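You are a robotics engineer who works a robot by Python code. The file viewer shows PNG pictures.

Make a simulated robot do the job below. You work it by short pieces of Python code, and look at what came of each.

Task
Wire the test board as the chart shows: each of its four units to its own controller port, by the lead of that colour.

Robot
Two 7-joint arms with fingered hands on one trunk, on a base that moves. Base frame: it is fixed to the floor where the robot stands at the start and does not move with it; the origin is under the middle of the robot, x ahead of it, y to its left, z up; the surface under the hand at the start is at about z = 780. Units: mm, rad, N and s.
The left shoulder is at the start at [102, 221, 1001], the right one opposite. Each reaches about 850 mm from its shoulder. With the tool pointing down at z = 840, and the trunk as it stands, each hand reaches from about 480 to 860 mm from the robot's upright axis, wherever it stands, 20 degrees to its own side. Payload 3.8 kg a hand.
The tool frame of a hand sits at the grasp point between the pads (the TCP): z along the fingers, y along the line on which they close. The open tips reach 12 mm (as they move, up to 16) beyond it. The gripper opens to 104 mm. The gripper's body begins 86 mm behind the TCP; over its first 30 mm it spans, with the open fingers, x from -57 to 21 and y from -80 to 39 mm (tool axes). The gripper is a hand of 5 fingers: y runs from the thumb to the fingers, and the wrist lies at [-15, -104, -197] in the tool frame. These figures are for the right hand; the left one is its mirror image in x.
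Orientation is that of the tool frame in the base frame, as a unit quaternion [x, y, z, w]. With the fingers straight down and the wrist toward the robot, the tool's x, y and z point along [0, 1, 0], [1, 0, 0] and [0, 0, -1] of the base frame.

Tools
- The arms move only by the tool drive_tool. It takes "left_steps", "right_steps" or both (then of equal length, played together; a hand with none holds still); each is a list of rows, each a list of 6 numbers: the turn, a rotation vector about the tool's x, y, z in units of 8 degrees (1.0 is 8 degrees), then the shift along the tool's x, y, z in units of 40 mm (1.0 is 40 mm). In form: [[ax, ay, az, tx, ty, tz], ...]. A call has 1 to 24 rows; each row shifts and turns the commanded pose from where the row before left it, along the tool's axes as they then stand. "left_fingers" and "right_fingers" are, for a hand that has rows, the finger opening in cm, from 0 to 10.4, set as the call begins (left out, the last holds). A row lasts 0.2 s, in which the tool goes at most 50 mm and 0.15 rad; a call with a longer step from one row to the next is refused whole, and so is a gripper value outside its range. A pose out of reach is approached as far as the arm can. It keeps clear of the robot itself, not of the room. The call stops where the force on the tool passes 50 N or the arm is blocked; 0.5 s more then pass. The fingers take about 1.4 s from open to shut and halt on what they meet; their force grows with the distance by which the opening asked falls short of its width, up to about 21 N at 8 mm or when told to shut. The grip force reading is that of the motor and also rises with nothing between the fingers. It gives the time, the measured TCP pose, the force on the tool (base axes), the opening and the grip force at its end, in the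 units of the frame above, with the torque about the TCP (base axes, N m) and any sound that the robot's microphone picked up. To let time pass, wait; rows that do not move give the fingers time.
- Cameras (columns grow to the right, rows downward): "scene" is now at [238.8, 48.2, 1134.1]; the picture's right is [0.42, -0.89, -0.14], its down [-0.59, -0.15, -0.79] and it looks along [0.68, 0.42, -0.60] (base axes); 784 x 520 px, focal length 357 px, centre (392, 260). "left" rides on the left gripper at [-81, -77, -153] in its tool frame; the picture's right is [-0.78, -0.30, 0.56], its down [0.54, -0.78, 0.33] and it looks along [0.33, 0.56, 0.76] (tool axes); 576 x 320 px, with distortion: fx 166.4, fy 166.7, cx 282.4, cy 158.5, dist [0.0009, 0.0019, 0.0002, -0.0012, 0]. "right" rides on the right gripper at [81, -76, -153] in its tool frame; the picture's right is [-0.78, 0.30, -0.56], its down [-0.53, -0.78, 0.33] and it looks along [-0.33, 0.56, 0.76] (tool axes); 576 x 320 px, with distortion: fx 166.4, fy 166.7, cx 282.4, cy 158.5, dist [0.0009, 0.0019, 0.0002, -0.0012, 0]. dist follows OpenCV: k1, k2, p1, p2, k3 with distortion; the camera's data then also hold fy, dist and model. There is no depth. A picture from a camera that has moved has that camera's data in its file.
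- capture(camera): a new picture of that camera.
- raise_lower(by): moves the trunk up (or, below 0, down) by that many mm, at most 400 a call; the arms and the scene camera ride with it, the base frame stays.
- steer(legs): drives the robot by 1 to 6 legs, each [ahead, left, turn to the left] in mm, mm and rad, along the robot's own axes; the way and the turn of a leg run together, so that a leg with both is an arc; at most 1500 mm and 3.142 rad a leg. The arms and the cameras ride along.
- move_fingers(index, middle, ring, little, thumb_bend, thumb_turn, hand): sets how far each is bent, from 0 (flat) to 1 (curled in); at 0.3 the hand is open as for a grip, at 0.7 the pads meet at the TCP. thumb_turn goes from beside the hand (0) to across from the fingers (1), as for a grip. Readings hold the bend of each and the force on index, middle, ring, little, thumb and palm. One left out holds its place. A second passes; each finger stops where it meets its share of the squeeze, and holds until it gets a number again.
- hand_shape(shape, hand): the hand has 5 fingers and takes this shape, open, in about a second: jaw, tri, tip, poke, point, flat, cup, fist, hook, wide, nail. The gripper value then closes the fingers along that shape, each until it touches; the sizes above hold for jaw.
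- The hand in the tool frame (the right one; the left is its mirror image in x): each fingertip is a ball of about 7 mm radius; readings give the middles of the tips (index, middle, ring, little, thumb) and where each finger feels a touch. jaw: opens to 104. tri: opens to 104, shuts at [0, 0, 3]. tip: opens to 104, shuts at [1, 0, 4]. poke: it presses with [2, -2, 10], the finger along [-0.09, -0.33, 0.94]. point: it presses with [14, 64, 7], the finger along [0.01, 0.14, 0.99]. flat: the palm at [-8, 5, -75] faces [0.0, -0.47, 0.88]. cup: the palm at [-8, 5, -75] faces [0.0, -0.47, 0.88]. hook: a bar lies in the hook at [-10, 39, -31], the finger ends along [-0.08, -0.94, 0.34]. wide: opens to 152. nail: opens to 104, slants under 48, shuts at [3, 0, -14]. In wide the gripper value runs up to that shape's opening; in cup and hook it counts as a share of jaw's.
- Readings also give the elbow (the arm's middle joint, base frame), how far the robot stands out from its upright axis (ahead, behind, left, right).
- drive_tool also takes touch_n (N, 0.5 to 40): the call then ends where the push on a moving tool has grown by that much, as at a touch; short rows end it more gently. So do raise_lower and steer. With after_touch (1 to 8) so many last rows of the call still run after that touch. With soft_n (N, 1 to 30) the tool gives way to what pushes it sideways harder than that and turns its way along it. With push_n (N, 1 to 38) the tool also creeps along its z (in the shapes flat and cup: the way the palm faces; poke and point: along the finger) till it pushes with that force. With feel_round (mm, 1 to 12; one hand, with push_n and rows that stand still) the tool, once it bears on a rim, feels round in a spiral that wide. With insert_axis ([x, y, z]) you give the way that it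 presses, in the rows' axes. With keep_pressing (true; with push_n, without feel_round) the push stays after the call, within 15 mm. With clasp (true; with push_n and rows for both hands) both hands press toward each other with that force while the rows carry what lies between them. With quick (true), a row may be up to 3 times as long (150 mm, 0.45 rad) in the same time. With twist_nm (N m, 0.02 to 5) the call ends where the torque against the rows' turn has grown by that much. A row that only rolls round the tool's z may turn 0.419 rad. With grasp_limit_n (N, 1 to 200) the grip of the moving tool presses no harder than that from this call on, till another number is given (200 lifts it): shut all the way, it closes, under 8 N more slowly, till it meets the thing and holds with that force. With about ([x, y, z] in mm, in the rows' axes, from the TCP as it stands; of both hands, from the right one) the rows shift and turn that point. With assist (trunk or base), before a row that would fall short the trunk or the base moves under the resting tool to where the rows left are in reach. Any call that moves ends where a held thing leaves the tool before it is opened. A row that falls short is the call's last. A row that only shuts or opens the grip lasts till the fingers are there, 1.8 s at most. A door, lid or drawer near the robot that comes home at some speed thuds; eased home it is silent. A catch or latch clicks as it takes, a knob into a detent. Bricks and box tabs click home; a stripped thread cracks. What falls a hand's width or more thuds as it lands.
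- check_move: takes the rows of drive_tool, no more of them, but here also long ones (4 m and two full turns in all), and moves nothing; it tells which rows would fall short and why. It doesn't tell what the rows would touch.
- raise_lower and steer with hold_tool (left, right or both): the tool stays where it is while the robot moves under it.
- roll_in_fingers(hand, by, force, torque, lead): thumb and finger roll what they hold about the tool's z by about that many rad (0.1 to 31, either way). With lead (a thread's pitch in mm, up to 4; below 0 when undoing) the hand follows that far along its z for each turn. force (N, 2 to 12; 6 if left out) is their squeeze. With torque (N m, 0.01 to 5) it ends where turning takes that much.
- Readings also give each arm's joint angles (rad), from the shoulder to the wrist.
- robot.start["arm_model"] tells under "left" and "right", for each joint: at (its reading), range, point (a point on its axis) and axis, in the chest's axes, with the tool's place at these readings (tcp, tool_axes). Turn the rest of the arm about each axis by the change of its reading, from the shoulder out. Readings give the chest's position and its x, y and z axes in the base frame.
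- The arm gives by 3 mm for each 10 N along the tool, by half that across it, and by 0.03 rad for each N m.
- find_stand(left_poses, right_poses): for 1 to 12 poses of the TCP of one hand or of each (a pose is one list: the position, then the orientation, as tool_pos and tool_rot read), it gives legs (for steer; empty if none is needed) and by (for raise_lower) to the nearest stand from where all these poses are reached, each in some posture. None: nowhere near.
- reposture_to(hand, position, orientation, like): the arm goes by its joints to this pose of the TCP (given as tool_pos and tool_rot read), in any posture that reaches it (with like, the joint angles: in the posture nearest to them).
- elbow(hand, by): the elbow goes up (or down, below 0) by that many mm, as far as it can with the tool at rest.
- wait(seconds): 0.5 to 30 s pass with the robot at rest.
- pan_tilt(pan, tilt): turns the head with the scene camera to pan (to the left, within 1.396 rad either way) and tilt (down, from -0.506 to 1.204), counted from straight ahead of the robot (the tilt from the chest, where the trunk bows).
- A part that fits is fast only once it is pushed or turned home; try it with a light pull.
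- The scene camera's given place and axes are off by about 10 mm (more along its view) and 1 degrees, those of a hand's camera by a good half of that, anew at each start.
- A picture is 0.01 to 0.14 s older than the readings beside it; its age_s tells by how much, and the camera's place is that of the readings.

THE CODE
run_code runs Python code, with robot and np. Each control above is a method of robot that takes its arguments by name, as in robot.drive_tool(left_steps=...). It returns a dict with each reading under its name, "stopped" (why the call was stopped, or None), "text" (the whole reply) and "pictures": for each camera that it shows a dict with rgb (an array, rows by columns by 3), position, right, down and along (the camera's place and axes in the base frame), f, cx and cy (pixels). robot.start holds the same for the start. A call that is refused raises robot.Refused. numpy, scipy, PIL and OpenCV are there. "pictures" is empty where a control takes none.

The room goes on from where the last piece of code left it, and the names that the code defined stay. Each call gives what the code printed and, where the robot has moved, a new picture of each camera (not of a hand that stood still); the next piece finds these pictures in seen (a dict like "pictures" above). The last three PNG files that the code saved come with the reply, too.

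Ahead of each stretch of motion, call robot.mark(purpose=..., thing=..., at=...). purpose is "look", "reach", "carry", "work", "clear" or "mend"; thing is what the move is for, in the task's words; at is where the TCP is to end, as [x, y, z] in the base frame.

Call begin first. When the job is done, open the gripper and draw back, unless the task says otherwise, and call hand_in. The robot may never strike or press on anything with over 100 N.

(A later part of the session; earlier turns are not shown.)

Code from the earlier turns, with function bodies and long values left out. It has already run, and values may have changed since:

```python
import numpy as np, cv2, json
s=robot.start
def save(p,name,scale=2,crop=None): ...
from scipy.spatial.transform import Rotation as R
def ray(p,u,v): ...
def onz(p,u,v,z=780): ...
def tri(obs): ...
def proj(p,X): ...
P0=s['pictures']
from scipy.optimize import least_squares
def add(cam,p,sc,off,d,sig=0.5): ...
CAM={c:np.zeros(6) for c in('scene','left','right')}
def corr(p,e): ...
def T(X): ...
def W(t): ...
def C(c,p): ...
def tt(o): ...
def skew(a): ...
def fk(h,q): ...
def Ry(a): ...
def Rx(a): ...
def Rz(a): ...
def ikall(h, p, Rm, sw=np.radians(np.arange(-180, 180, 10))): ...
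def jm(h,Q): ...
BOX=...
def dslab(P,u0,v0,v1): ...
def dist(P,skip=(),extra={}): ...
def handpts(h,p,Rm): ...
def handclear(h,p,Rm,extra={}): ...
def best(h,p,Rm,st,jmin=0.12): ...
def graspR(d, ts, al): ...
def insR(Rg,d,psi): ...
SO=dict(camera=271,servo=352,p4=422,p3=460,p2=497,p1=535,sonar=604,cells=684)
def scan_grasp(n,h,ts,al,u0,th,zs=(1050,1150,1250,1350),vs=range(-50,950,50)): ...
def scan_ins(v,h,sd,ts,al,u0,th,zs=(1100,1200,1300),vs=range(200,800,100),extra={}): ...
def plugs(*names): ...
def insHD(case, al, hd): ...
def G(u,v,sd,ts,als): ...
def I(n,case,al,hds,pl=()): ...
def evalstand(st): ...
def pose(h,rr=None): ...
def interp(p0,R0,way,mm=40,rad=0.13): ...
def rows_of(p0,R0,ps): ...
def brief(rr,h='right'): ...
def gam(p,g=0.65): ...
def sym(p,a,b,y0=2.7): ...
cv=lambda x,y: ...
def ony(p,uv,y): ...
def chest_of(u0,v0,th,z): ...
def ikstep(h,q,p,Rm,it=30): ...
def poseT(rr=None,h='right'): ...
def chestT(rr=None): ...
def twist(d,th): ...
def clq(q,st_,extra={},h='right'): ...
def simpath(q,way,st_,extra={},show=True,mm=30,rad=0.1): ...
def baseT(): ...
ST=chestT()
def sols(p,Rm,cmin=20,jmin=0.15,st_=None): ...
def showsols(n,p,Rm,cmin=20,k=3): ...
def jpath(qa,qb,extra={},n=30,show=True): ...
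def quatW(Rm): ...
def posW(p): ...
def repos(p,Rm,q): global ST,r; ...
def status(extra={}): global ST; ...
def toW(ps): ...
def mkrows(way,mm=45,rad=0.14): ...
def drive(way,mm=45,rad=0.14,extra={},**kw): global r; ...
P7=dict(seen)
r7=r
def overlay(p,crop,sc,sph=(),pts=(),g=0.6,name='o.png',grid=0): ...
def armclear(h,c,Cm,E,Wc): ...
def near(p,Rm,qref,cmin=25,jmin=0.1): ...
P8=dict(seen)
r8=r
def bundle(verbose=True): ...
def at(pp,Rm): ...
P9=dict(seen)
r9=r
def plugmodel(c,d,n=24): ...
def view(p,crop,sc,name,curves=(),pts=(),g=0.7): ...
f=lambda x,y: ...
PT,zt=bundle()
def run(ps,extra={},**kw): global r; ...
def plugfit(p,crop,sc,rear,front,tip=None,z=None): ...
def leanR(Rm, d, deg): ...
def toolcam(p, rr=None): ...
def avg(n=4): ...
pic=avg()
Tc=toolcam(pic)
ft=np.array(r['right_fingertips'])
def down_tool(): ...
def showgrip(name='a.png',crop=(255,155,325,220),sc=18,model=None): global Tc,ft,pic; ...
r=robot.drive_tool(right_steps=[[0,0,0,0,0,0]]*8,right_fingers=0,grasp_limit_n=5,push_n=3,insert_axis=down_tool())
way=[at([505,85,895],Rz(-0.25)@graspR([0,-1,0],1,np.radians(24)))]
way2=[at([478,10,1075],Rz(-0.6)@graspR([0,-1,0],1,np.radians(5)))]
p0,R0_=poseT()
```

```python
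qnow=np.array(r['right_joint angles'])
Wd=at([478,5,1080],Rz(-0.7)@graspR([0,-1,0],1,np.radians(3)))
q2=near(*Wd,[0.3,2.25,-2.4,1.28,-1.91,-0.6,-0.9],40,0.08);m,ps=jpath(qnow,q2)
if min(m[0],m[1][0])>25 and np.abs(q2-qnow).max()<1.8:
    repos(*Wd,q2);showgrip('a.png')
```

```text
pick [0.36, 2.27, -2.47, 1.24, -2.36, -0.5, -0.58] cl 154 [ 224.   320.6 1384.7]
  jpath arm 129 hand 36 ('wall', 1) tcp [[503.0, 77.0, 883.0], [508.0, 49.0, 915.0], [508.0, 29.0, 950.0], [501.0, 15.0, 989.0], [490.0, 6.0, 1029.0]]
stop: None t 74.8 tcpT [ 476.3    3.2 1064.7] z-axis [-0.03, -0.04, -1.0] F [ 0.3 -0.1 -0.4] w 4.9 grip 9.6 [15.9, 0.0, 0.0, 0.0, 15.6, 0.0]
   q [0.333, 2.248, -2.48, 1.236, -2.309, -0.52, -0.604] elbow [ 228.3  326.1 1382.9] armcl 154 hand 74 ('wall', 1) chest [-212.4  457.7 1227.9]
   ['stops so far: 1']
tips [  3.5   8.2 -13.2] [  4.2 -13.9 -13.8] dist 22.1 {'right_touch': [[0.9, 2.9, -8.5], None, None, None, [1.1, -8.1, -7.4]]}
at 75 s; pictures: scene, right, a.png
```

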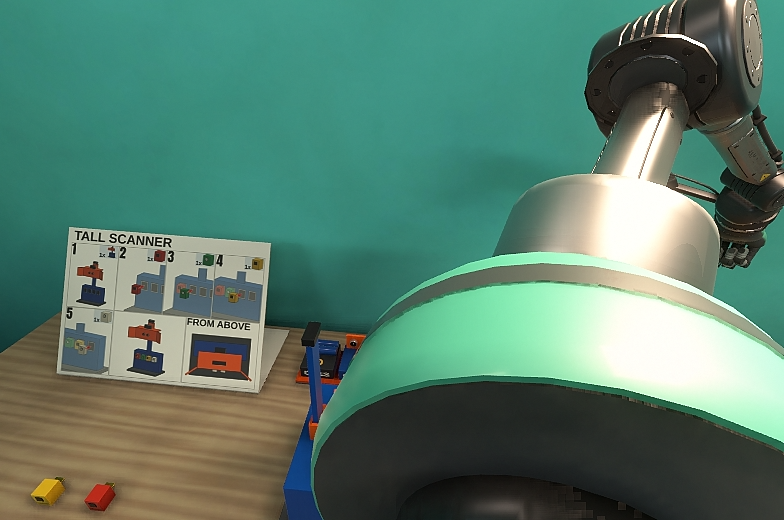

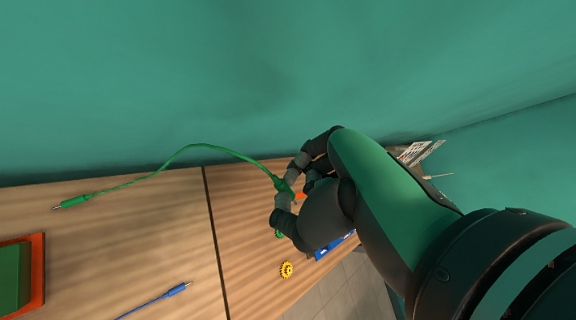

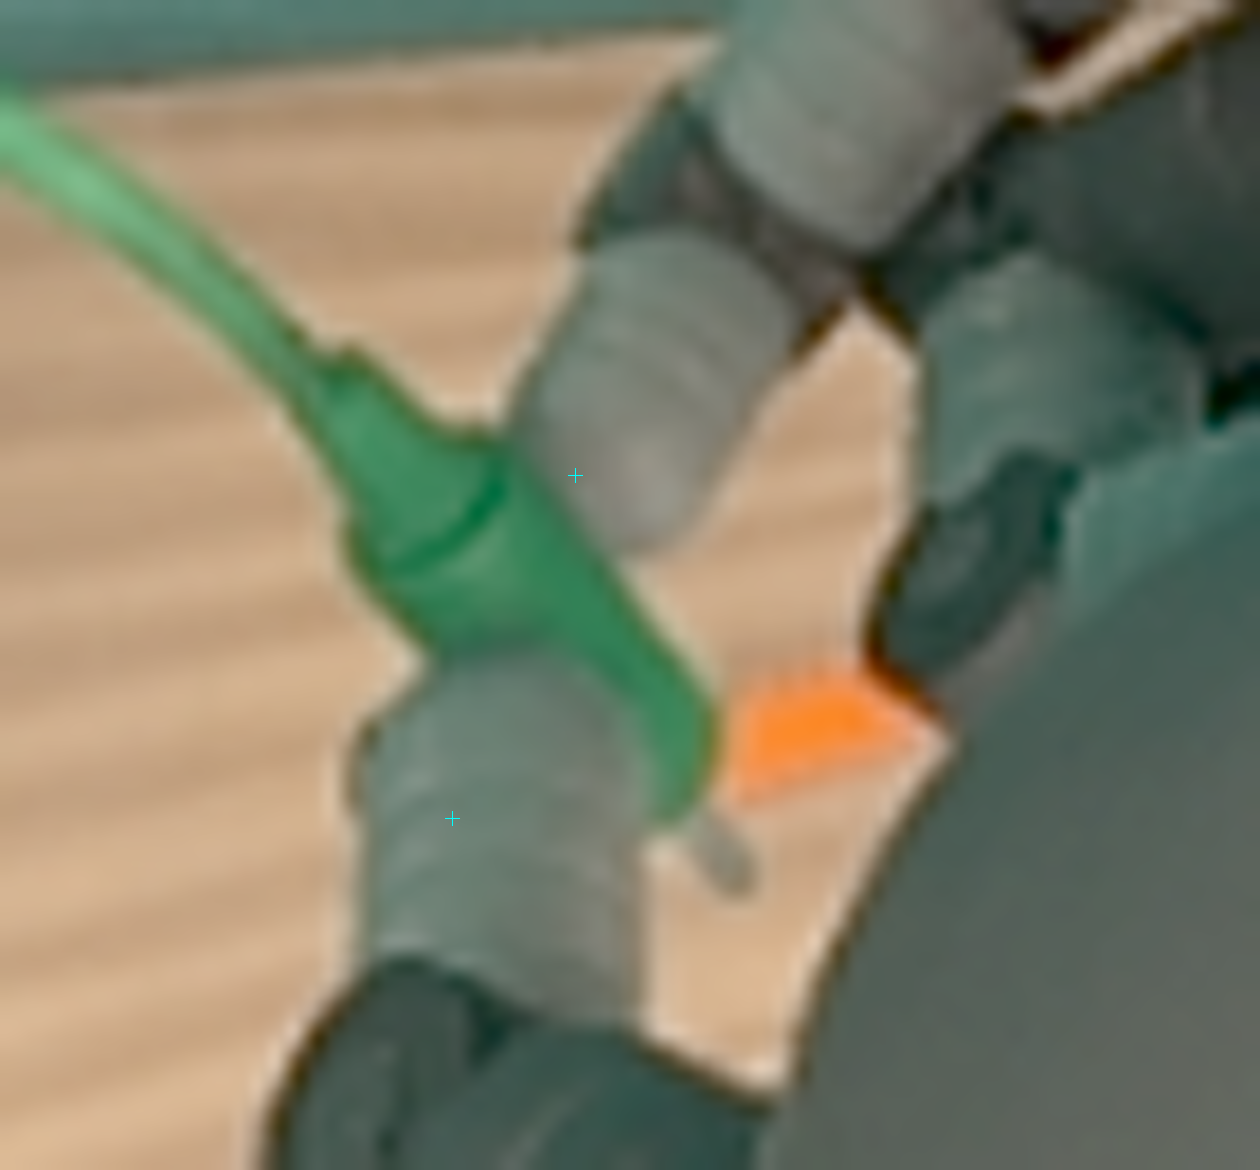

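```python
def fitheld(obs,crop=(255,155),sc=18,a0=None,name='b.png',show=True,sig_c=0.7):
    # obs: {axial offset: (x,y) in the enlarged crop}
    tch=r.get('right_touch');m=(np.array(tch[0])+np.array(tch[4]))/2 if tch and tch[0] and tch[4] else (ft[0]+ft[4])/2+[0,0,3]
    a0=np.array(a0,float)
    def f(x):
        c=x[:3];a=x[3:]/np.linalg.norm(x[3:]);res=[]
        for s_,uv in obs.items(): res+=list((proj(Tc,c+s_*a)-(np.array(crop)+np.array(uv)/sc))/0.35)
        e=m-c;al=e@a;res+=list((e-al*a)/sig_c);res+=[(al+2.5)/2.5,a[1]/0.09,(np.linalg.norm(x[3:])-1)*100]
        return res
    o=least_squares(f,np.r_[m+2.5*a0,a0]);c=o.x[:3];a=o.x[3:]/np.linalg.norm(o.x[3:])
    cov=np.linalg.inv(o.jac.T@o.jac);Jt=np.c_[np.eye(3),25*(np.eye(3)-np.outer(a,a))]
    print('centre',c,'axis',a.round(3).tolist(),'alpha %.1f'%np.degrees(np.arctan2(a[2],abs(a[0]))),'tip',c+25*a,'+-',np.sqrt(np.diag(Jt@cov@Jt.T)),'contact',m,'cost %.1f'%o.cost)
    if show: view(Tc,(crop[0],crop[1],crop[0]+70,crop[1]+65),sc,name,plugmodel(c,a),g=0.55)
    return c,a
hc,ha=fitheld({-22.5:(335,397),-12.5:(425,510),24.5:(733,875)},a0=[-.87,0,.5])
Rc=C('right',pic);view(Rc,(40,180,110,225),16,'a.png')
```

```text
centre [ 0.2 -0.4 -9.2] axis [-0.937, -0.1, 0.335] alpha 19.7 tip [-23.2  -2.9  -0.9] +- [0.5 0.5 0.7] contact [ 1.  -2.6 -8. ] cost 9.0
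at 75 s; pictures: b.png, a.png
```

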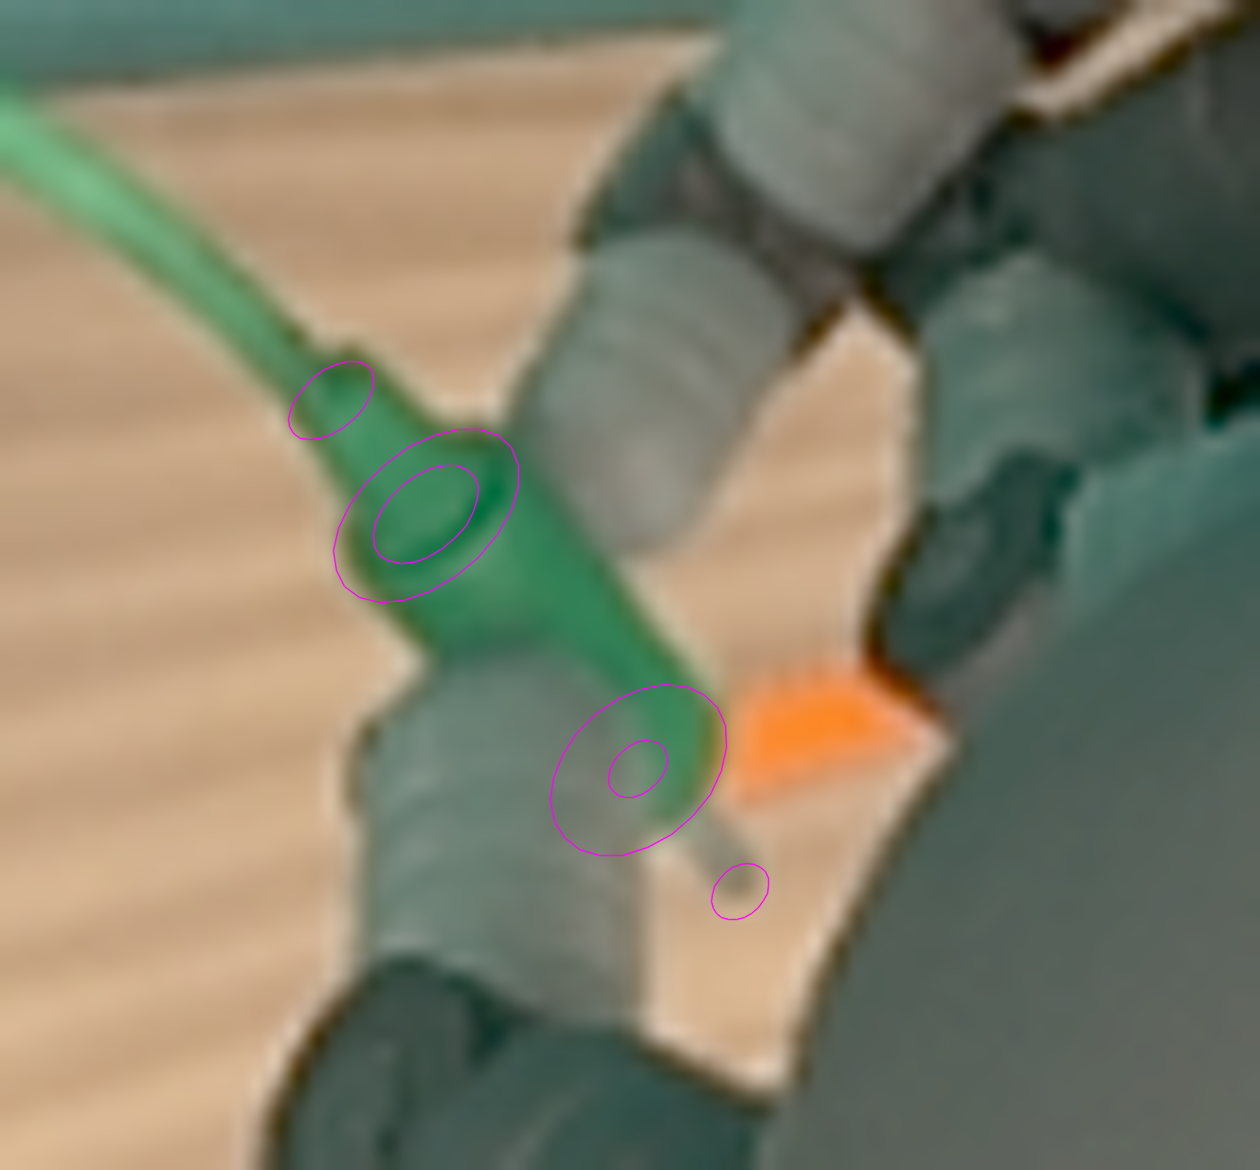

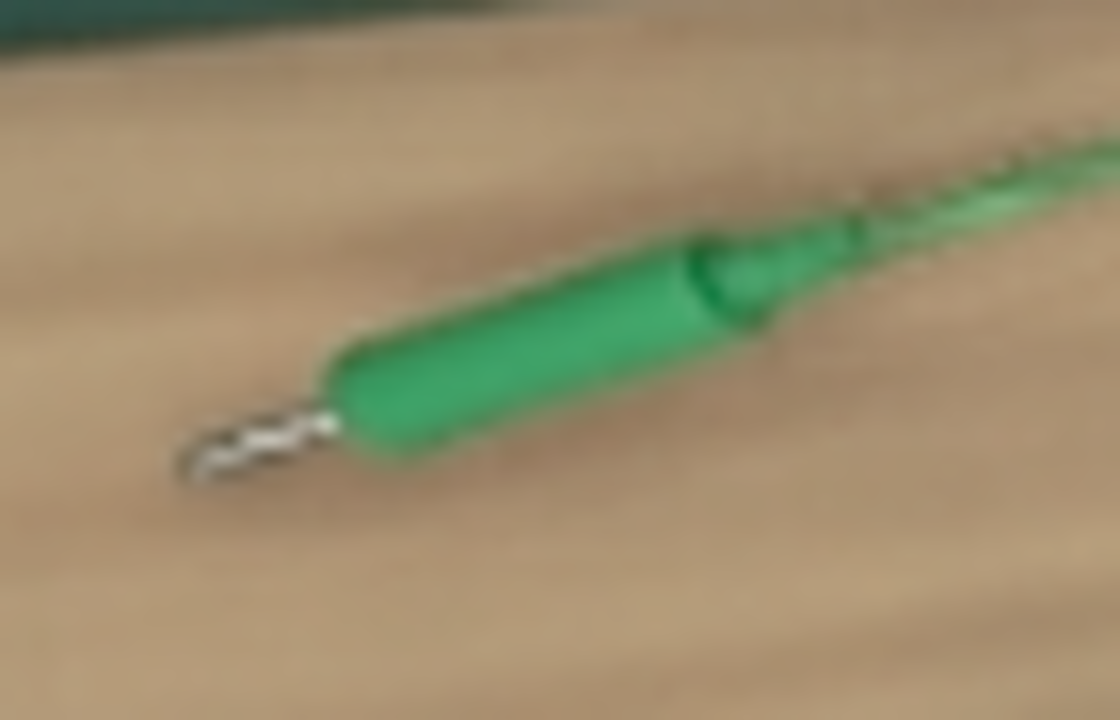

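```python
ZT=782.0
cL,dL=plugfit(Rc,(40,180),16,(730,280),(375,400),(190,470))
def insPose(S_,hd,h,c=None,a=None):
    c=hc if c is None else c;a=ha if a is None else a
    zp=np.array([0,0,1.])-a[2]*a;zp/=np.linalg.norm(zp)
    hh=np.array([np.cos(np.radians(hd)),np.sin(np.radians(hd)),0]);dn=np.array([0,0,-1.])
    Rm=np.array([dn,-hh,np.cross(dn,-hh)]).T@np.array([a,zp,np.cross(a,zp)])
    return np.array(S_,float)+[0,0,h]-Rm@(c+26*a),Rm
SK={n:T(PT[n]) for n in SO};print(SK)
BOX['board']=(414,492,237,720,780,821);BOX['table']=(0,575,0,1400,755,783)
for hd in(140,150,160,170):
    P_=insPose(SK['camera'],hd,-13.5);print(hd,handclear('right',*P_));showsols('I',*P_,cmin=10)
qnow=np.array(r['right_joint angles'])
Ph=insPose(SK['camera']+[10,-15,0],160,75)
qh=near(*Ph,[-0.7,1.9,-0.7,1.9,-2.1,1.3,1.3],40,0.1);m,ps=jpath(qnow,qh)
simpath(qh,[insPose(SK['camera'],160,10),insPose(SK['camera'],160,-13.5)],ST)
```

```text
rear [543.7 188.3 788. ] front [537.3 210.8 788. ] len 23.4 dir [-0.296, 0.955, 0.0]
{'camera': array([433.7, 271.1, 820. ]), 'servo': array([432.6, 350.9, 820.1]), 'p4': array([431.7, 421.2, 820.1]), 'p3': array([431.3, 459.4, 820.1]), 'p2': array([430.9, 497.4, 820.1]), 'p1': array([430.4, 535.8, 820.1]), 'sonar': array([429.5, 605.3, 820.1]), 'cells': array([428.6, 684.6, 820.1])}
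140 (1.211556933577464, 'board', 9)
I 18
     [0.58, 1.53, -1.8, 1.5, -2.0, 1.6, 1.13] cl 24 E [ 297.6  391.  1185.6] 9
     [0.58, 1.53, -1.8, 1.5, 1.14, -1.6, -2.01] cl 24 E [ 297.6  391.  1185.6] 9
150 (1.3871377547476786, 'board', 9)
I 6
     [0.99, 1.55, -2.28, 1.62, -2.17, 1.57, 1.2] cl 37 E [ 297.8  387.3 1192.9] 4
     [0.99, 1.55, -2.28, 1.62, 0.97, -1.57, -1.94] cl 37 E [ 297.8  387.3 1192.9] 2
160 (1.66843101863914, 'board', 9)
I 3
     [0.98, 0.07, 2.33, 1.71, -0.33, 0.25, 0.92] cl 10 E [ 102.3  645.4 1031. ] 2
     [1.02, 0.11, 2.37, 1.71, 2.59, -0.27, -2.05] cl 13 E [ 113.8  648.4 1040. ] 1
170 (1.811245220241057, 'board', 9)
I 2
     [0.45, 1.58, -1.9, 1.77, -2.55, 1.55, 1.34] cl 40 E [ 296.2  377.4 1198.1] 1
     [0.45, 1.58, -1.9, 1.77, 0.59, -1.55, -1.8] cl 40 E [ 296.2  377.4 1198.1] 1
  pick [-0.75, 2.02, -0.87, 1.96, -2.13, 1.26, 1.44] cl 61 [ 298.2  470.4 1284.2]
  jpath arm 61 hand 18 ('wall', 0) tcp [[476.0, 2.0, 1065.0], [543.0, 61.0, 1033.0], [569.0, 121.0, 992.0], [555.0, 174.0, 951.0], [507.0, 219.0, 923.0]]
   -> [441.7 267.7 852.8] q [-0.83, 1.72, -0.62, 1.79, -2.25, 1.48, 1.34] elbow [ 303.6  412.2 1223.2] arm 58 (end 58) hand 17 ('board', 10) err 0.0
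   -> [441.7 267.7 829.3] q [-0.83, 1.58, -0.53, 1.71, -2.35, 1.56, 1.27] elbow [ 297.2  381.9 1196.8] arm 40 (end 40) hand 2 ('board', 9) err 0.0
at 75 s; pictures: none, as the robot has not moved
```

```python
Ph=insPose(SK['camera']+[5,-12,0],160,60)
Rn=poseT()[1]
def Rmid(k,Ra,Rb): return Ra@R.from_rotvec(R.from_matrix(Ra.T@Rb).as_rotvec()*k).as_matrix()
for v1,k1 in[([415,-25,1075],0.3),([420,-10,1080],0.45)]:
    way=[at(v1,Rmid(k1,Rn,Ph[1])),at([425,130,980],Rmid(0.8,Rn,Ph[1])),Ph,insPose(SK['camera'],160,10),insPose(SK['camera'],160,-13.5)]
    simpath(qnow,way,ST)
    qv=near(*way[0],(qnow*0.7+qh*0.3),40,0.1);jpath(qnow,qv);jpath(qv,qh)
```

```text
-> [ 418.8  -27.  1060.4] q [0.53, 2.54, -2.5, 1.59, -1.32, -0.29, -1.49] elbow [ 159.1  282.6 1420.7] arm 149 (end 149) hand 90 ('wall', 1) err 0.0
   -> [435.9 126.2 970.1] q [0.22, 2.16, -2.02, 2.08, 0.34, -1.09, -1.93] elbow [ 254.8  351.1 1360.9] arm 20 (end 20) hand 20 ('chart', 20) err 0.0
   -> [446.7 255.7 902.8] q [0.41, 1.83, -1.73, 1.93, 0.75, -1.57, -1.93] elbow [ 288.8  357.2 1268.1] arm 26 (end 56) hand 26 ('chart', 20) err 0.0
   -> [441.7 267.7 852.8] q [0.41, 1.65, -1.75, 1.79, 0.77, -1.58, -1.89] elbow [ 296.5  373.1 1218.9] arm 53 (end 54) hand 17 ('board', 10) err 0.0
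   -> [441.7 267.7 829.3] q [0.41, 1.57, -1.76, 1.71, 0.78, -1.56, -1.87] elbow [ 296.9  380.7 1196.7] arm 40 (end 40) hand 2 ('board', 9) err 0.0
  pick [-0.6, 1.75, -2.33, 1.59, -0.86, -1.03, -0.9] cl 149 [ 295.6  379.5 1261.8]
  jpath arm 149 hand 73 ('wall', 1) tcp [[476.0, 2.0, 1065.0], [477.0, 34.0, 1041.0], [470.0, 46.0, 1023.0], [457.0, 37.0, 1017.0], [439.0, 7.0, 1030.0]]
  jpath arm 55 hand 55 ('fcam', 3) tcp [[419.0, -27.0, 1060.0], [367.0, -23.0, 960.0], [329.0, 8.0, 897.0], [335.0, 56.0, 876.0], [394.0, 139.0, 887.0]]
   -> [ 426.3  -12.1 1066.3] q [0.38, 2.44, -2.49, 1.73, -0.77, -0.46, -1.68] elbow [ 187.3  312.7 1420.1] arm 125 (end 125) hand 84 ('wall', 1) err 0.0
   -> [435.9 126.2 970.1] q [0.18, 2.15, -1.99, 2.08, 0.35, -1.08, -1.91] elbow [ 258.1  357.5 1359.3] arm 20 (end 20) hand 20 ('chart', 20) err 0.0
   -> [446.7 255.7 902.8] q [0.37, 1.83, -1.7, 1.93, 0.76, -1.56, -1.92] elbow [ 289.7  360.4 1268.7] arm 26 (end 56) hand 26 ('chart', 20) err 0.0
   -> [441.7 267.7 852.8] q [0.37, 1.65, -1.71, 1.79, 0.77, -1.58, -1.88] elbow [ 296.7  374.1 1219.1] arm 54 (end 54) hand 17 ('board', 10) err 0.0
   -> [441.7 267.7 829.3] q [0.36, 1.57, -1.72, 1.71, 0.78, -1.56, -1.87] elbow [ 296.9  380.7 1196.7] arm 40 (end 40) hand 2 ('board', 9) err 0.0
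  pick [-0.22, 1.98, -2.44, 1.72, -0.76, -0.84, -1.06] cl 125 [ 281.4  387.1 1326. ]
  jpath arm 125 hand 74 ('wall', 1) tcp [[476.0, 2.0, 1065.0], [473.0, 28.0, 1043.0], [467.0, 40.0, 1031.0], [459.0, 35.0, 1031.0], [445.0, 14.0, 1043.0]]
  jpath arm 61 hand 56 ('fcam', 3) tcp [[426.0, -12.0, 1066.0], [387.0, 23.0, 957.0], [351.0, 57.0, 899.0], [353.0, 92.0, 885.0], [402.0, 157.0, 896.0]]
at 75 s; pictures: none, as the robot has not moved
```

```python
Ph=insPose(SK['camera']+[8,-12,0],160,55)
way=[at([420,-15,1078],Rmid(0.33,Rn,Ph[1])),at([478,130,1020],Rmid(0.8,Rn,Ph[1])),Ph]
simpath(qnow,way,ST)
p0,R0_=poseT();ps=interp(p0,R0_,way,32,0.11);print(len(ps))
chk=robot.check_move(right_steps=rows_of(p0,R0_,ps));print(chk['text'][:200])
if 'every row is in reach' in chk['text']:
    run(ps,right_fingers=0,grasp_limit_n=18);showgrip('a.png')
```

```text
-> [ 424.3  -17.  1063.6] q [0.48, 2.52, -2.47, 1.63, -1.15, -0.31, -1.59] elbow [ 164.6  292.5 1424.5] arm 147 (end 147) hand 87 ('wall', 1) err 0.0
   -> [ 488.9  126.2 1010.1] q [-0.05, 2.21, -1.83, 1.98, 0.44, -0.87, -1.93] elbow [ 258.4  396.4 1377.2] arm 77 (end 79) hand 77 ('chart', 20) err 0.0
   -> [449.7 255.7 897.8] q [0.08, 1.81, -1.46, 1.91, 0.81, -1.51, -1.88] elbow [ 295.2  380.  1266.6] arm 59 (end 59) hand 44 ('fcam', 3) err 0.0
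19
every row is in reach
right fingertips at the last pose, as now bent (base frame): [[805.0, 317.0, 907.0], [759.0, 333.0, 910.0], [748.0, 335.0, 896.0], [739.0, 337.0, 886.0], [806.0, 338.0, 904.0]]
stop: None t 79.5 tcpT [451.5 252.2 899.4] z-axis [0.89, -0.32, -0.34] F [-0.1 -0.9 -0.3] w 4.6 grip 8.5 [7.1, 0.0, 0.0, 0.0, 7.3, 0.1]
   q [0.03, 1.817, -1.431, 1.904, 0.812, -1.491, -1.869] elbow [ 295.1  381.9 1271.8] armcl 61 hand 42 ('fcam', 3) chest [-211.9  458.6 1228. ]
   ['stops so far: 1']
   pinch [439.3 257.7 906.5] err [ 1.8 -3.5  1.6] rot 0.002
tips [  3.5   8.2 -13.2] [  2.8 -12.3 -14.1] dist 20.5 {'right_touch': [[1.0, 3.2, -9.6], None, None, None, [1.9, -7.9, -9.9]]}
at 80 s; pictures: scene, right, a.png
```

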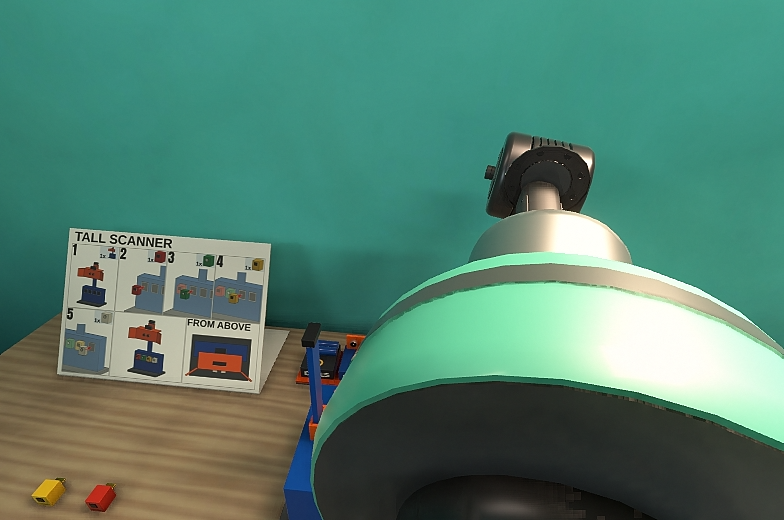

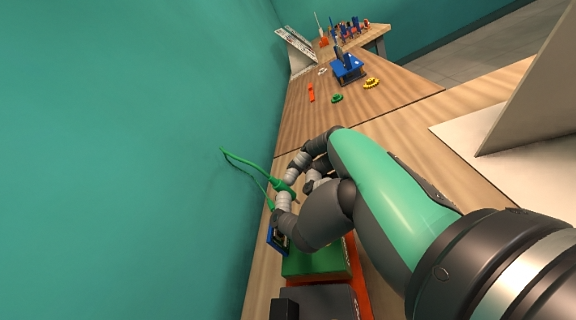

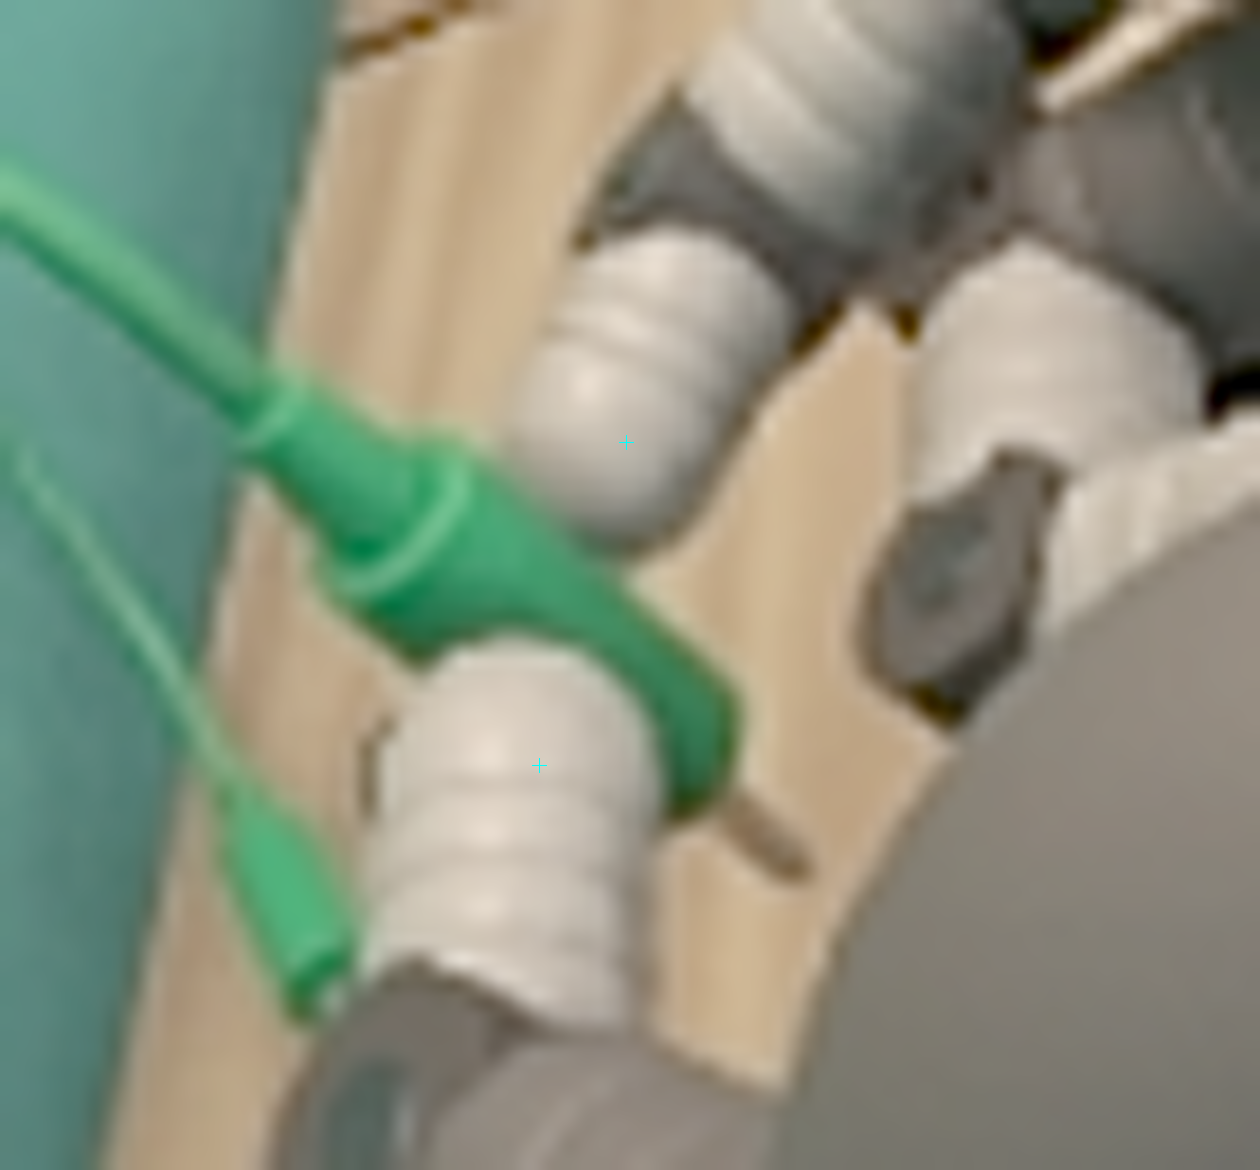

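```python
hc,ha=fitheld({-22.5:(268,420),-12.5:(395,522),24.5:(790,865)},a0=[-.95,0,.2])
p,Rm=poseT();print('axis in table',(Rm@ha).round(2).tolist(),'tip',p+Rm@(hc+26*ha))
Rc=C('right',pic);print('gL',T(onz(Rc,255+285/18,155+900/18,788)))
for hd in(130,140,150,160,170,180,-170,-150,-120,-100,-90):
    for h in(-4,-13.5):
        P_=insPose(SK['camera'],hd,h);b=best('right',*P_,ST);print(hd,h,handclear('right',*P_),b and round(b[0]),end=' | ')
    print()
view(Rc,(400,40,576,220),6,'a.png',g=0.8)
print('chart base',T(onz(Rc,428,128,784)),T(onz(Rc,476,155,784)))
```

```text
centre [ 2.4 -3.7 -8.9] axis [-0.984, -0.051, 0.17] alpha 9.8 tip [-22.2  -5.   -4.7] +- [0.5 0.5 0.7] contact [ 1.4 -2.4 -9.8] cost 4.4
axis in table [-0.18, 0.01, -0.98] tip [440.9 258.8 878.7]
gL [552.7 174.4 788. ]
130 -4 (-7.821372591919257, 'board', 20) -8 | 130 -13.5 (-14.540584546477774, 'board', 20) -15 | 
140 -4 (2.115100847794224, 'board', 10) 21 | 140 -13.5 (-4.314894964826928, 'board', 9) 11 | 
150 -4 (4.830498594496078, 'board', 10) 21 | 150 -13.5 (-3.475912902668333, 'board', 9) 11 | 
160 -4 (5.28714560194984, 'board', 9) 21 | 160 -13.5 (-2.9719600756689593, 'board', 9) 11 | 
170 -4 (5.276913509716406, 'board', 9) 21 | 170 -13.5 (-2.9990621301857825, 'board', 9) 11 | 
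180 -4 (4.0335774367350155, 'board', 7) 21 | 180 -13.5 (-3.549102643180336, 'board', 9) 11 | 
-170 -4 (-1.203209954401757, 'board', 7) 21 | -170 -13.5 (-5.302555406001488, 'board', 6) 11 | 
-150 -4 (-3.1129184328299004, 'board', 7) 18 | -150 -13.5 (-7.279874986599912, 'plate', 8) 11 | 
-120 -4 (-8.0, 'board', 10) 18 | -120 -13.5 (-8.0, 'board', 10) 11 | 
-100 -4 (-7.149961360278411, 'board', 10) -2 | -100 -13.5 (-7.149961360278411, 'board', 10) -13 | 
-90 -4 (-9.0, 'board', 7) -32 | -90 -13.5 (-9.0, 'board', 7) None | 
chart base [250.6  97.6 784. ] [236.8 177.2 784. ]
at 80 s; pictures: b.png, a.png
```

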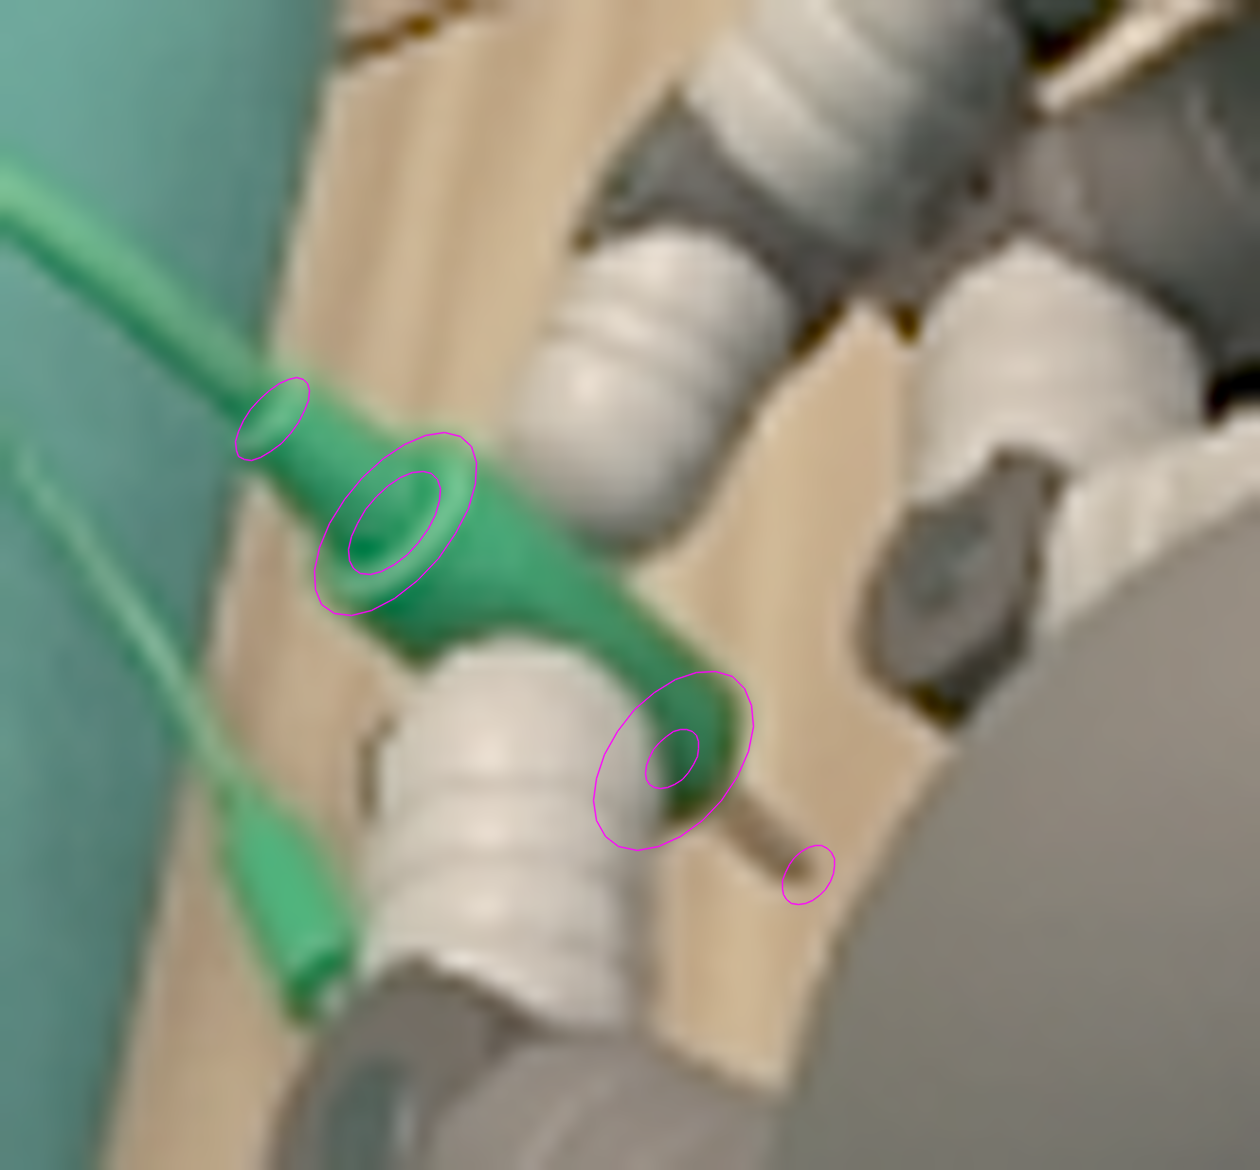

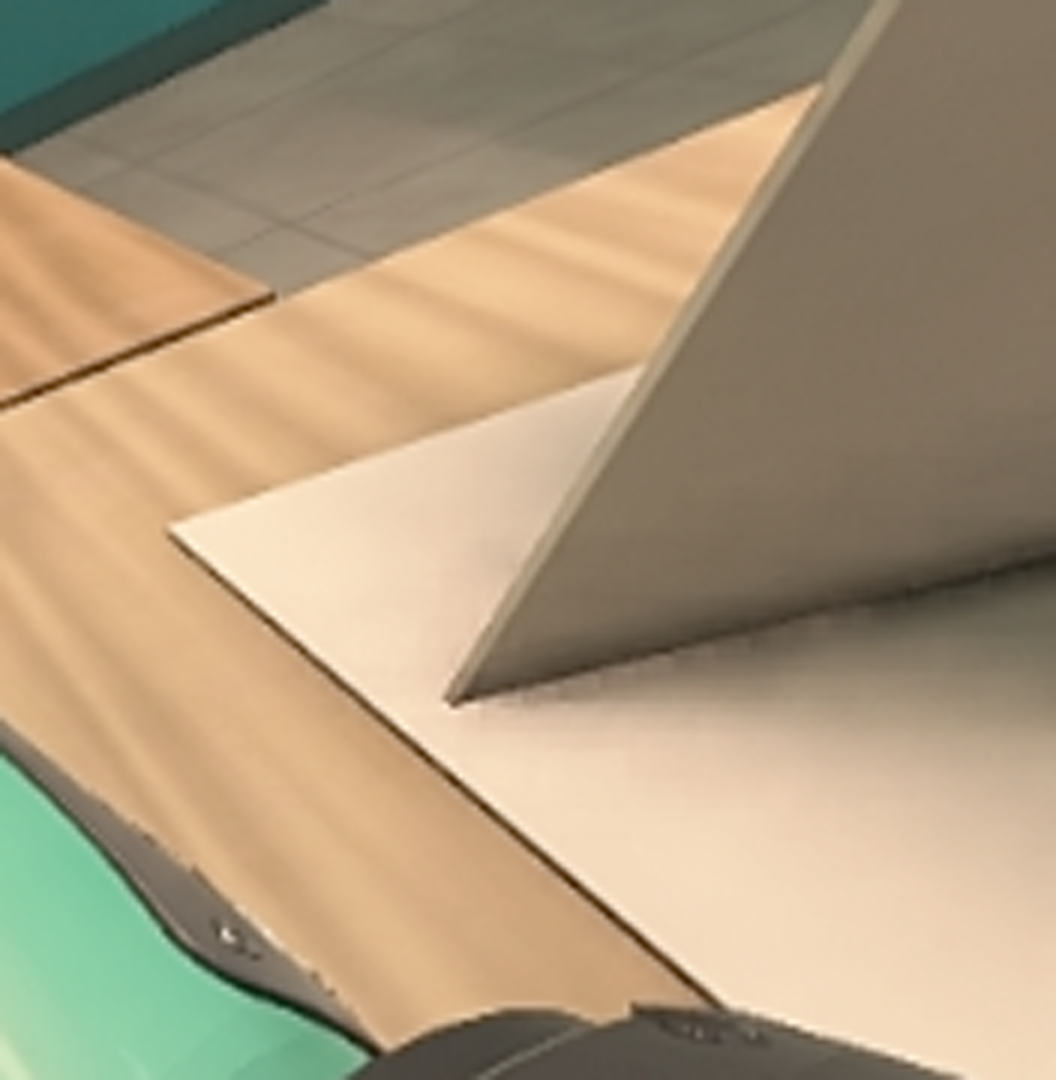

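```python
BOX['rib1']=(150,240,173,181,780,1000);BOX['rib2']=(150,240,426,434,780,1000);BOX['cbase']=(55,252,92,515,780,786)
P_=insPose(SK['camera'],150,9)
simpath(r['right_joint angles'],[P_,insPose(SK['camera'],150,-5)],ST)
p0,R0_=poseT();run(interp(p0,R0_,[insPose(SK['camera'],150,25),P_],10,0.05));showgrip('a.png')
Rc=C('right',pic);view(Rc,(270,170,340,235),18,'b.png',[],[PT['camera']],g=0.6)
```

```text
-> [439.1 263.6 851.3] q [0.08, 1.54, -1.37, 1.61, 0.94, -1.68, -1.79] elbow [ 296.8  384.4 1186.4] arm 20 (end 34) hand 9 ('board', 10) err 0.0
   -> [439.1 263.6 837.3] q [0.08, 1.49, -1.37, 1.55, 0.93, -1.68, -1.79] elbow [ 294.6  385.1 1172.4] arm 20 (end 20) hand 4 ('board', 9) err 0.0
stop: None t 81.7 tcpT [436.9 266.9 847.8] z-axis [0.85, -0.49, -0.17] F [-0.3 -0.   0. ] w 4.6 grip 8.5 [7.1, 0.0, 0.0, 0.0, 7.3, 0.0]
   q [0.079, 1.522, -1.358, 1.6, 0.935, -1.695, -1.782] elbow [ 298.4  383.4 1185.6] armcl 30 hand 8 ('board', 10) chest [-211.6  458.7 1228. ]
   ['stops so far: 1']
   pinch [424.9 274.9 852.5] err [-2.2  3.3 -3.5] rot 0.005
tips [  3.5   8.2 -13.2] [  2.8 -12.3 -14.1] dist 20.5 {'right_touch': [[1.4, 2.5, -8.4], None, None, None, [2.7, -8.2, -9.7]]}
at 82 s; pictures: scene, right, a.png, b.png
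```

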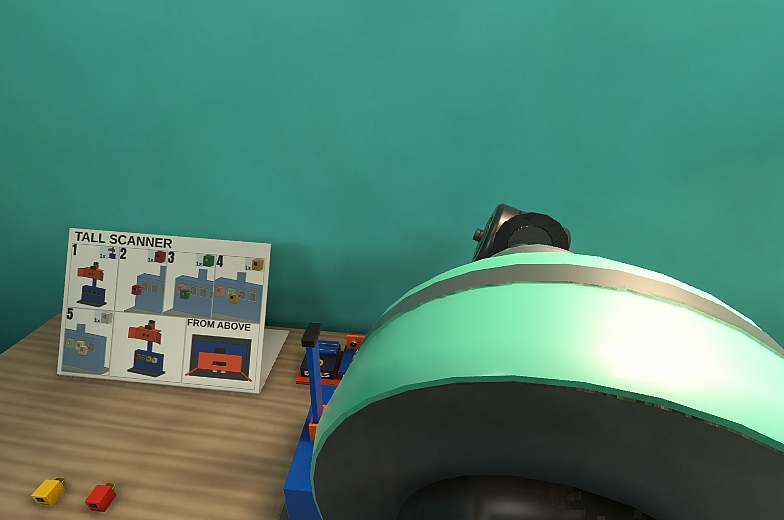

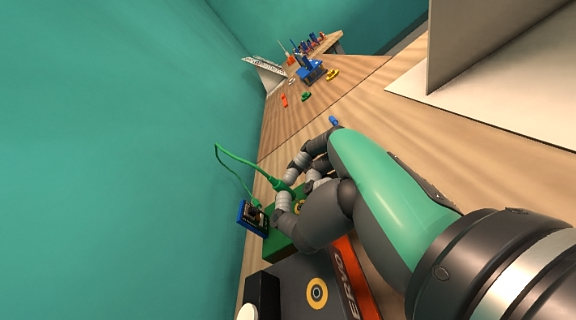

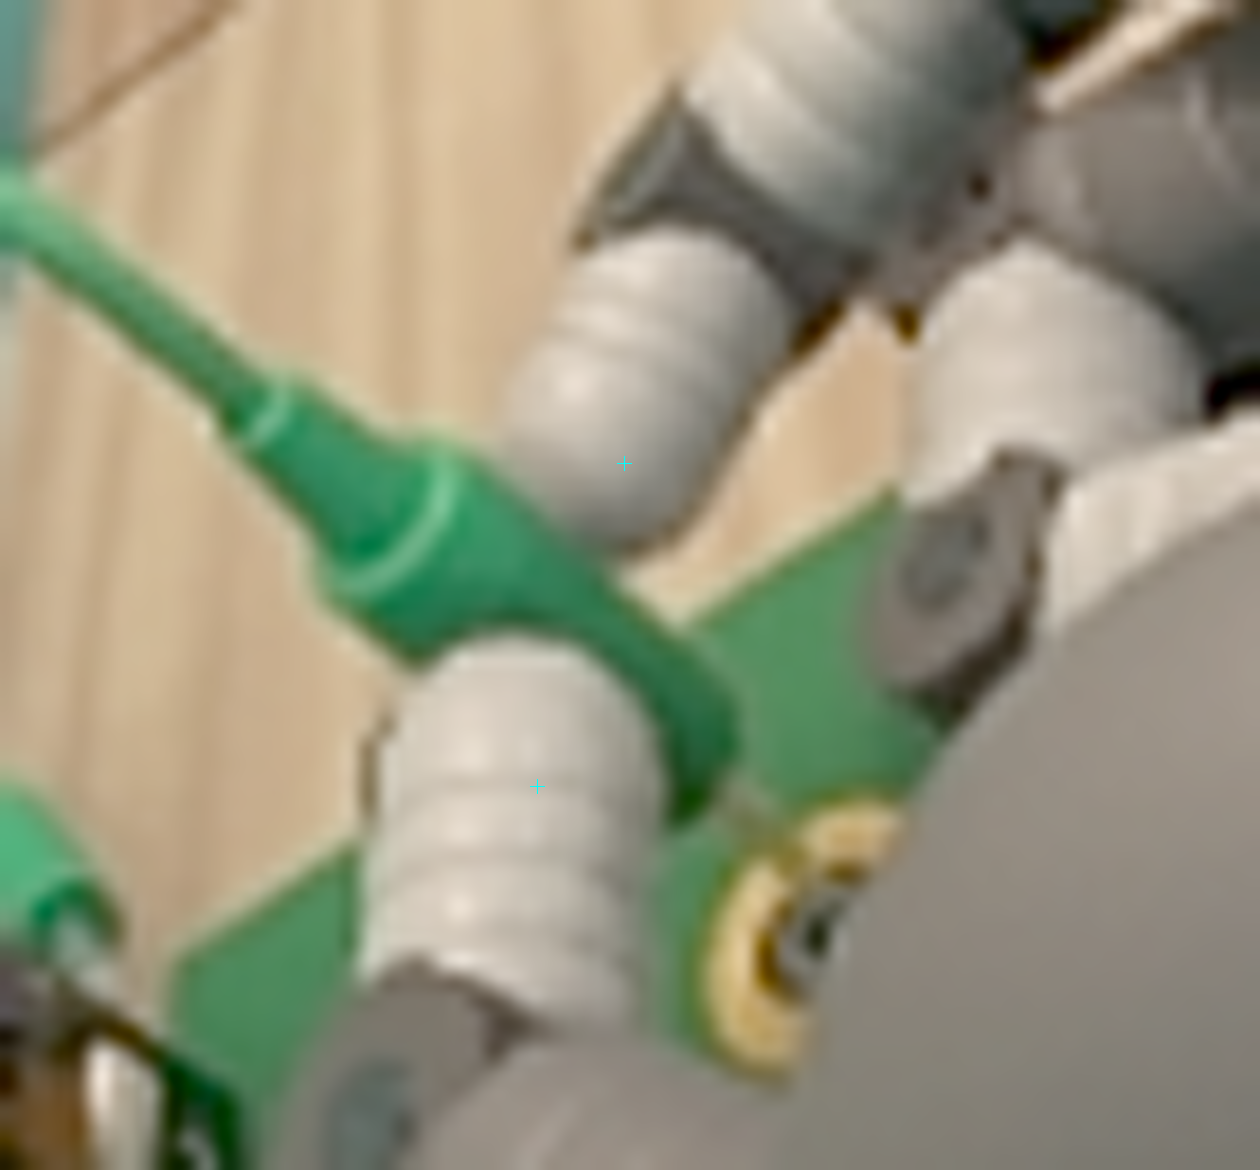

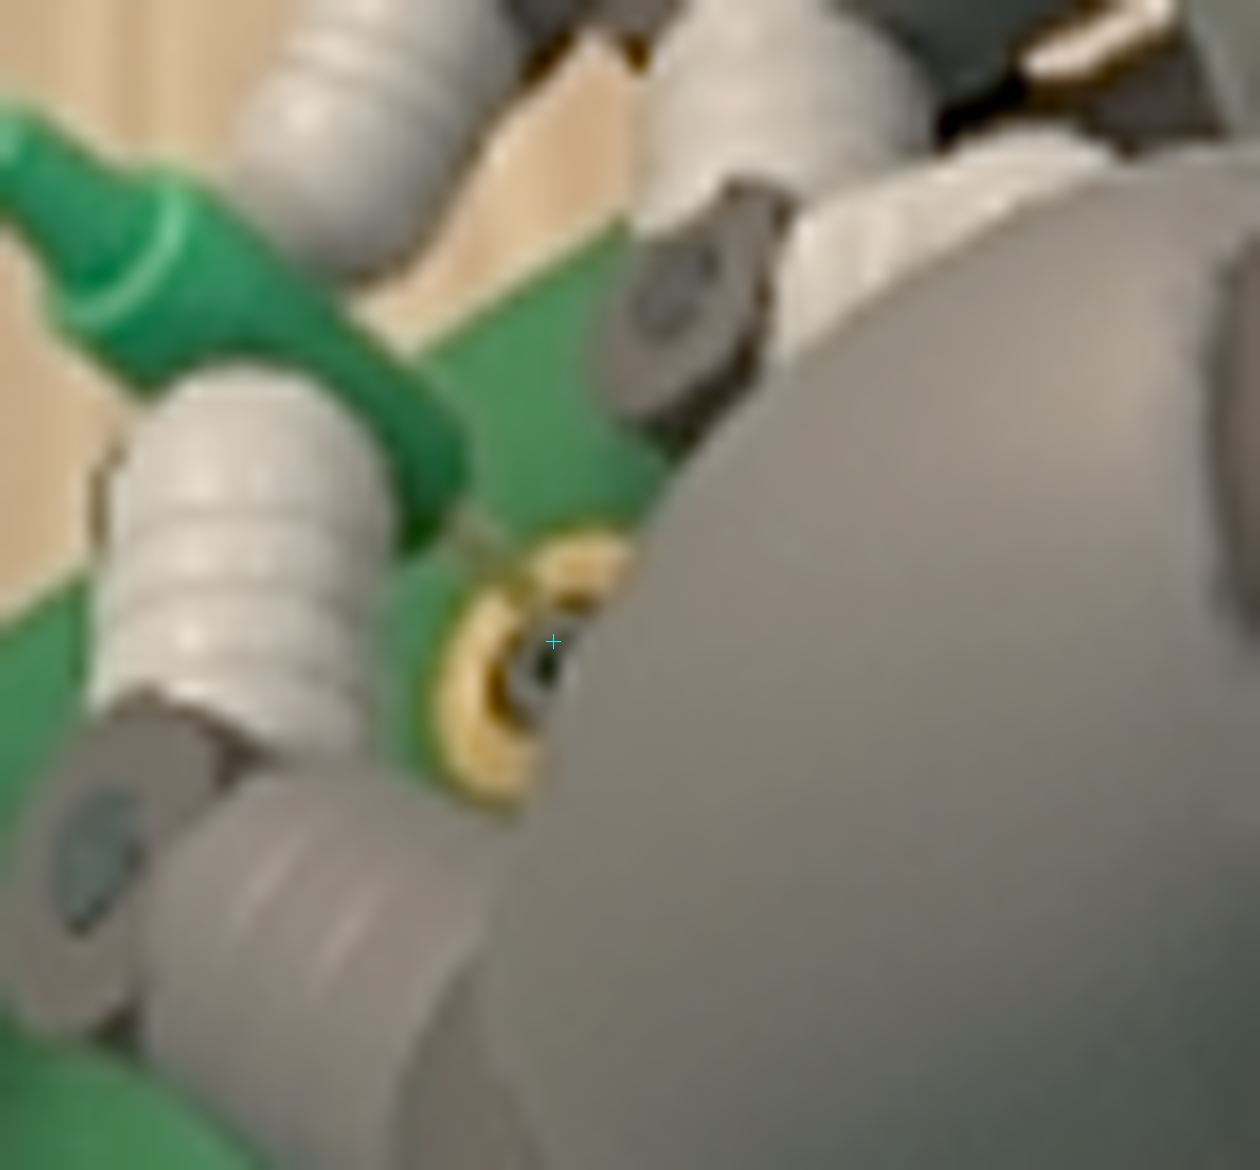

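```python
_p,_R=pose('right',s);_c=P0['right']
Mc=np.array([_R.T@_c[k] for k in('right','down','along')]).T
Ms=[]
for pc,rr in[(P0['right'],s),(P7['right'],r7),(P8['right'],r8),(P9['right'],r9),(pic,r)]:
    _p,_R=pose('right',rr);Ms.append(R.from_matrix(np.array([_R.T@pc[k] for k in('right','down','along')]).T));print(_R.T@(pc['position']-_p),(Ms[-1]*Ms[0].inv()).as_rotvec()*1000)
Mc=R.concatenate(Ms).mean().as_matrix()
def toolcam(p,rr=None):
    q=dict(p);q['position']=np.array([81,-76,-153.]);q['right'],q['down'],q['along']=Mc.T;return corr(q,CAM['right'])
def camT(p,pp,Rm):
    q=toolcam(p);q['position']=pp+Rm@q['position']
    for k in('right','down','along'): q[k]=Rm@q[k]
    return q
view(camT(pic,*poseT()),(295,265,345,315),16,'a.png',[],[SK['servo']])
Tc=toolcam(pic)
hc,ha=fitheld({-22.5:(262,418),-12.5:(392,522),24.5:(790,865)},a0=[-.95,0,.2])
```

```text
[  82.1  -77.2 -153.4] [0. 0. 0.]
[  80.9  -76.6 -151.7] [0.8 0.9 1.3]
[  81.1  -77.9 -154.9] [0.9 3.6 1.7]
[  80.4  -76.2 -153.5] [0.6 4.7 3. ]
[  83.3  -76.8 -152.7] [ 0.3 -0.5  0.3]
centre [ 1.1 -2.2 -9.3] axis [-0.986, -0.059, 0.158] alpha 9.1 tip [-23.6  -3.7  -5.3] +- [0.4 0.5 0.7] contact [ 2.  -2.8 -9.1] cost 1.5
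at 82 s; pictures: a.png, b.png
```

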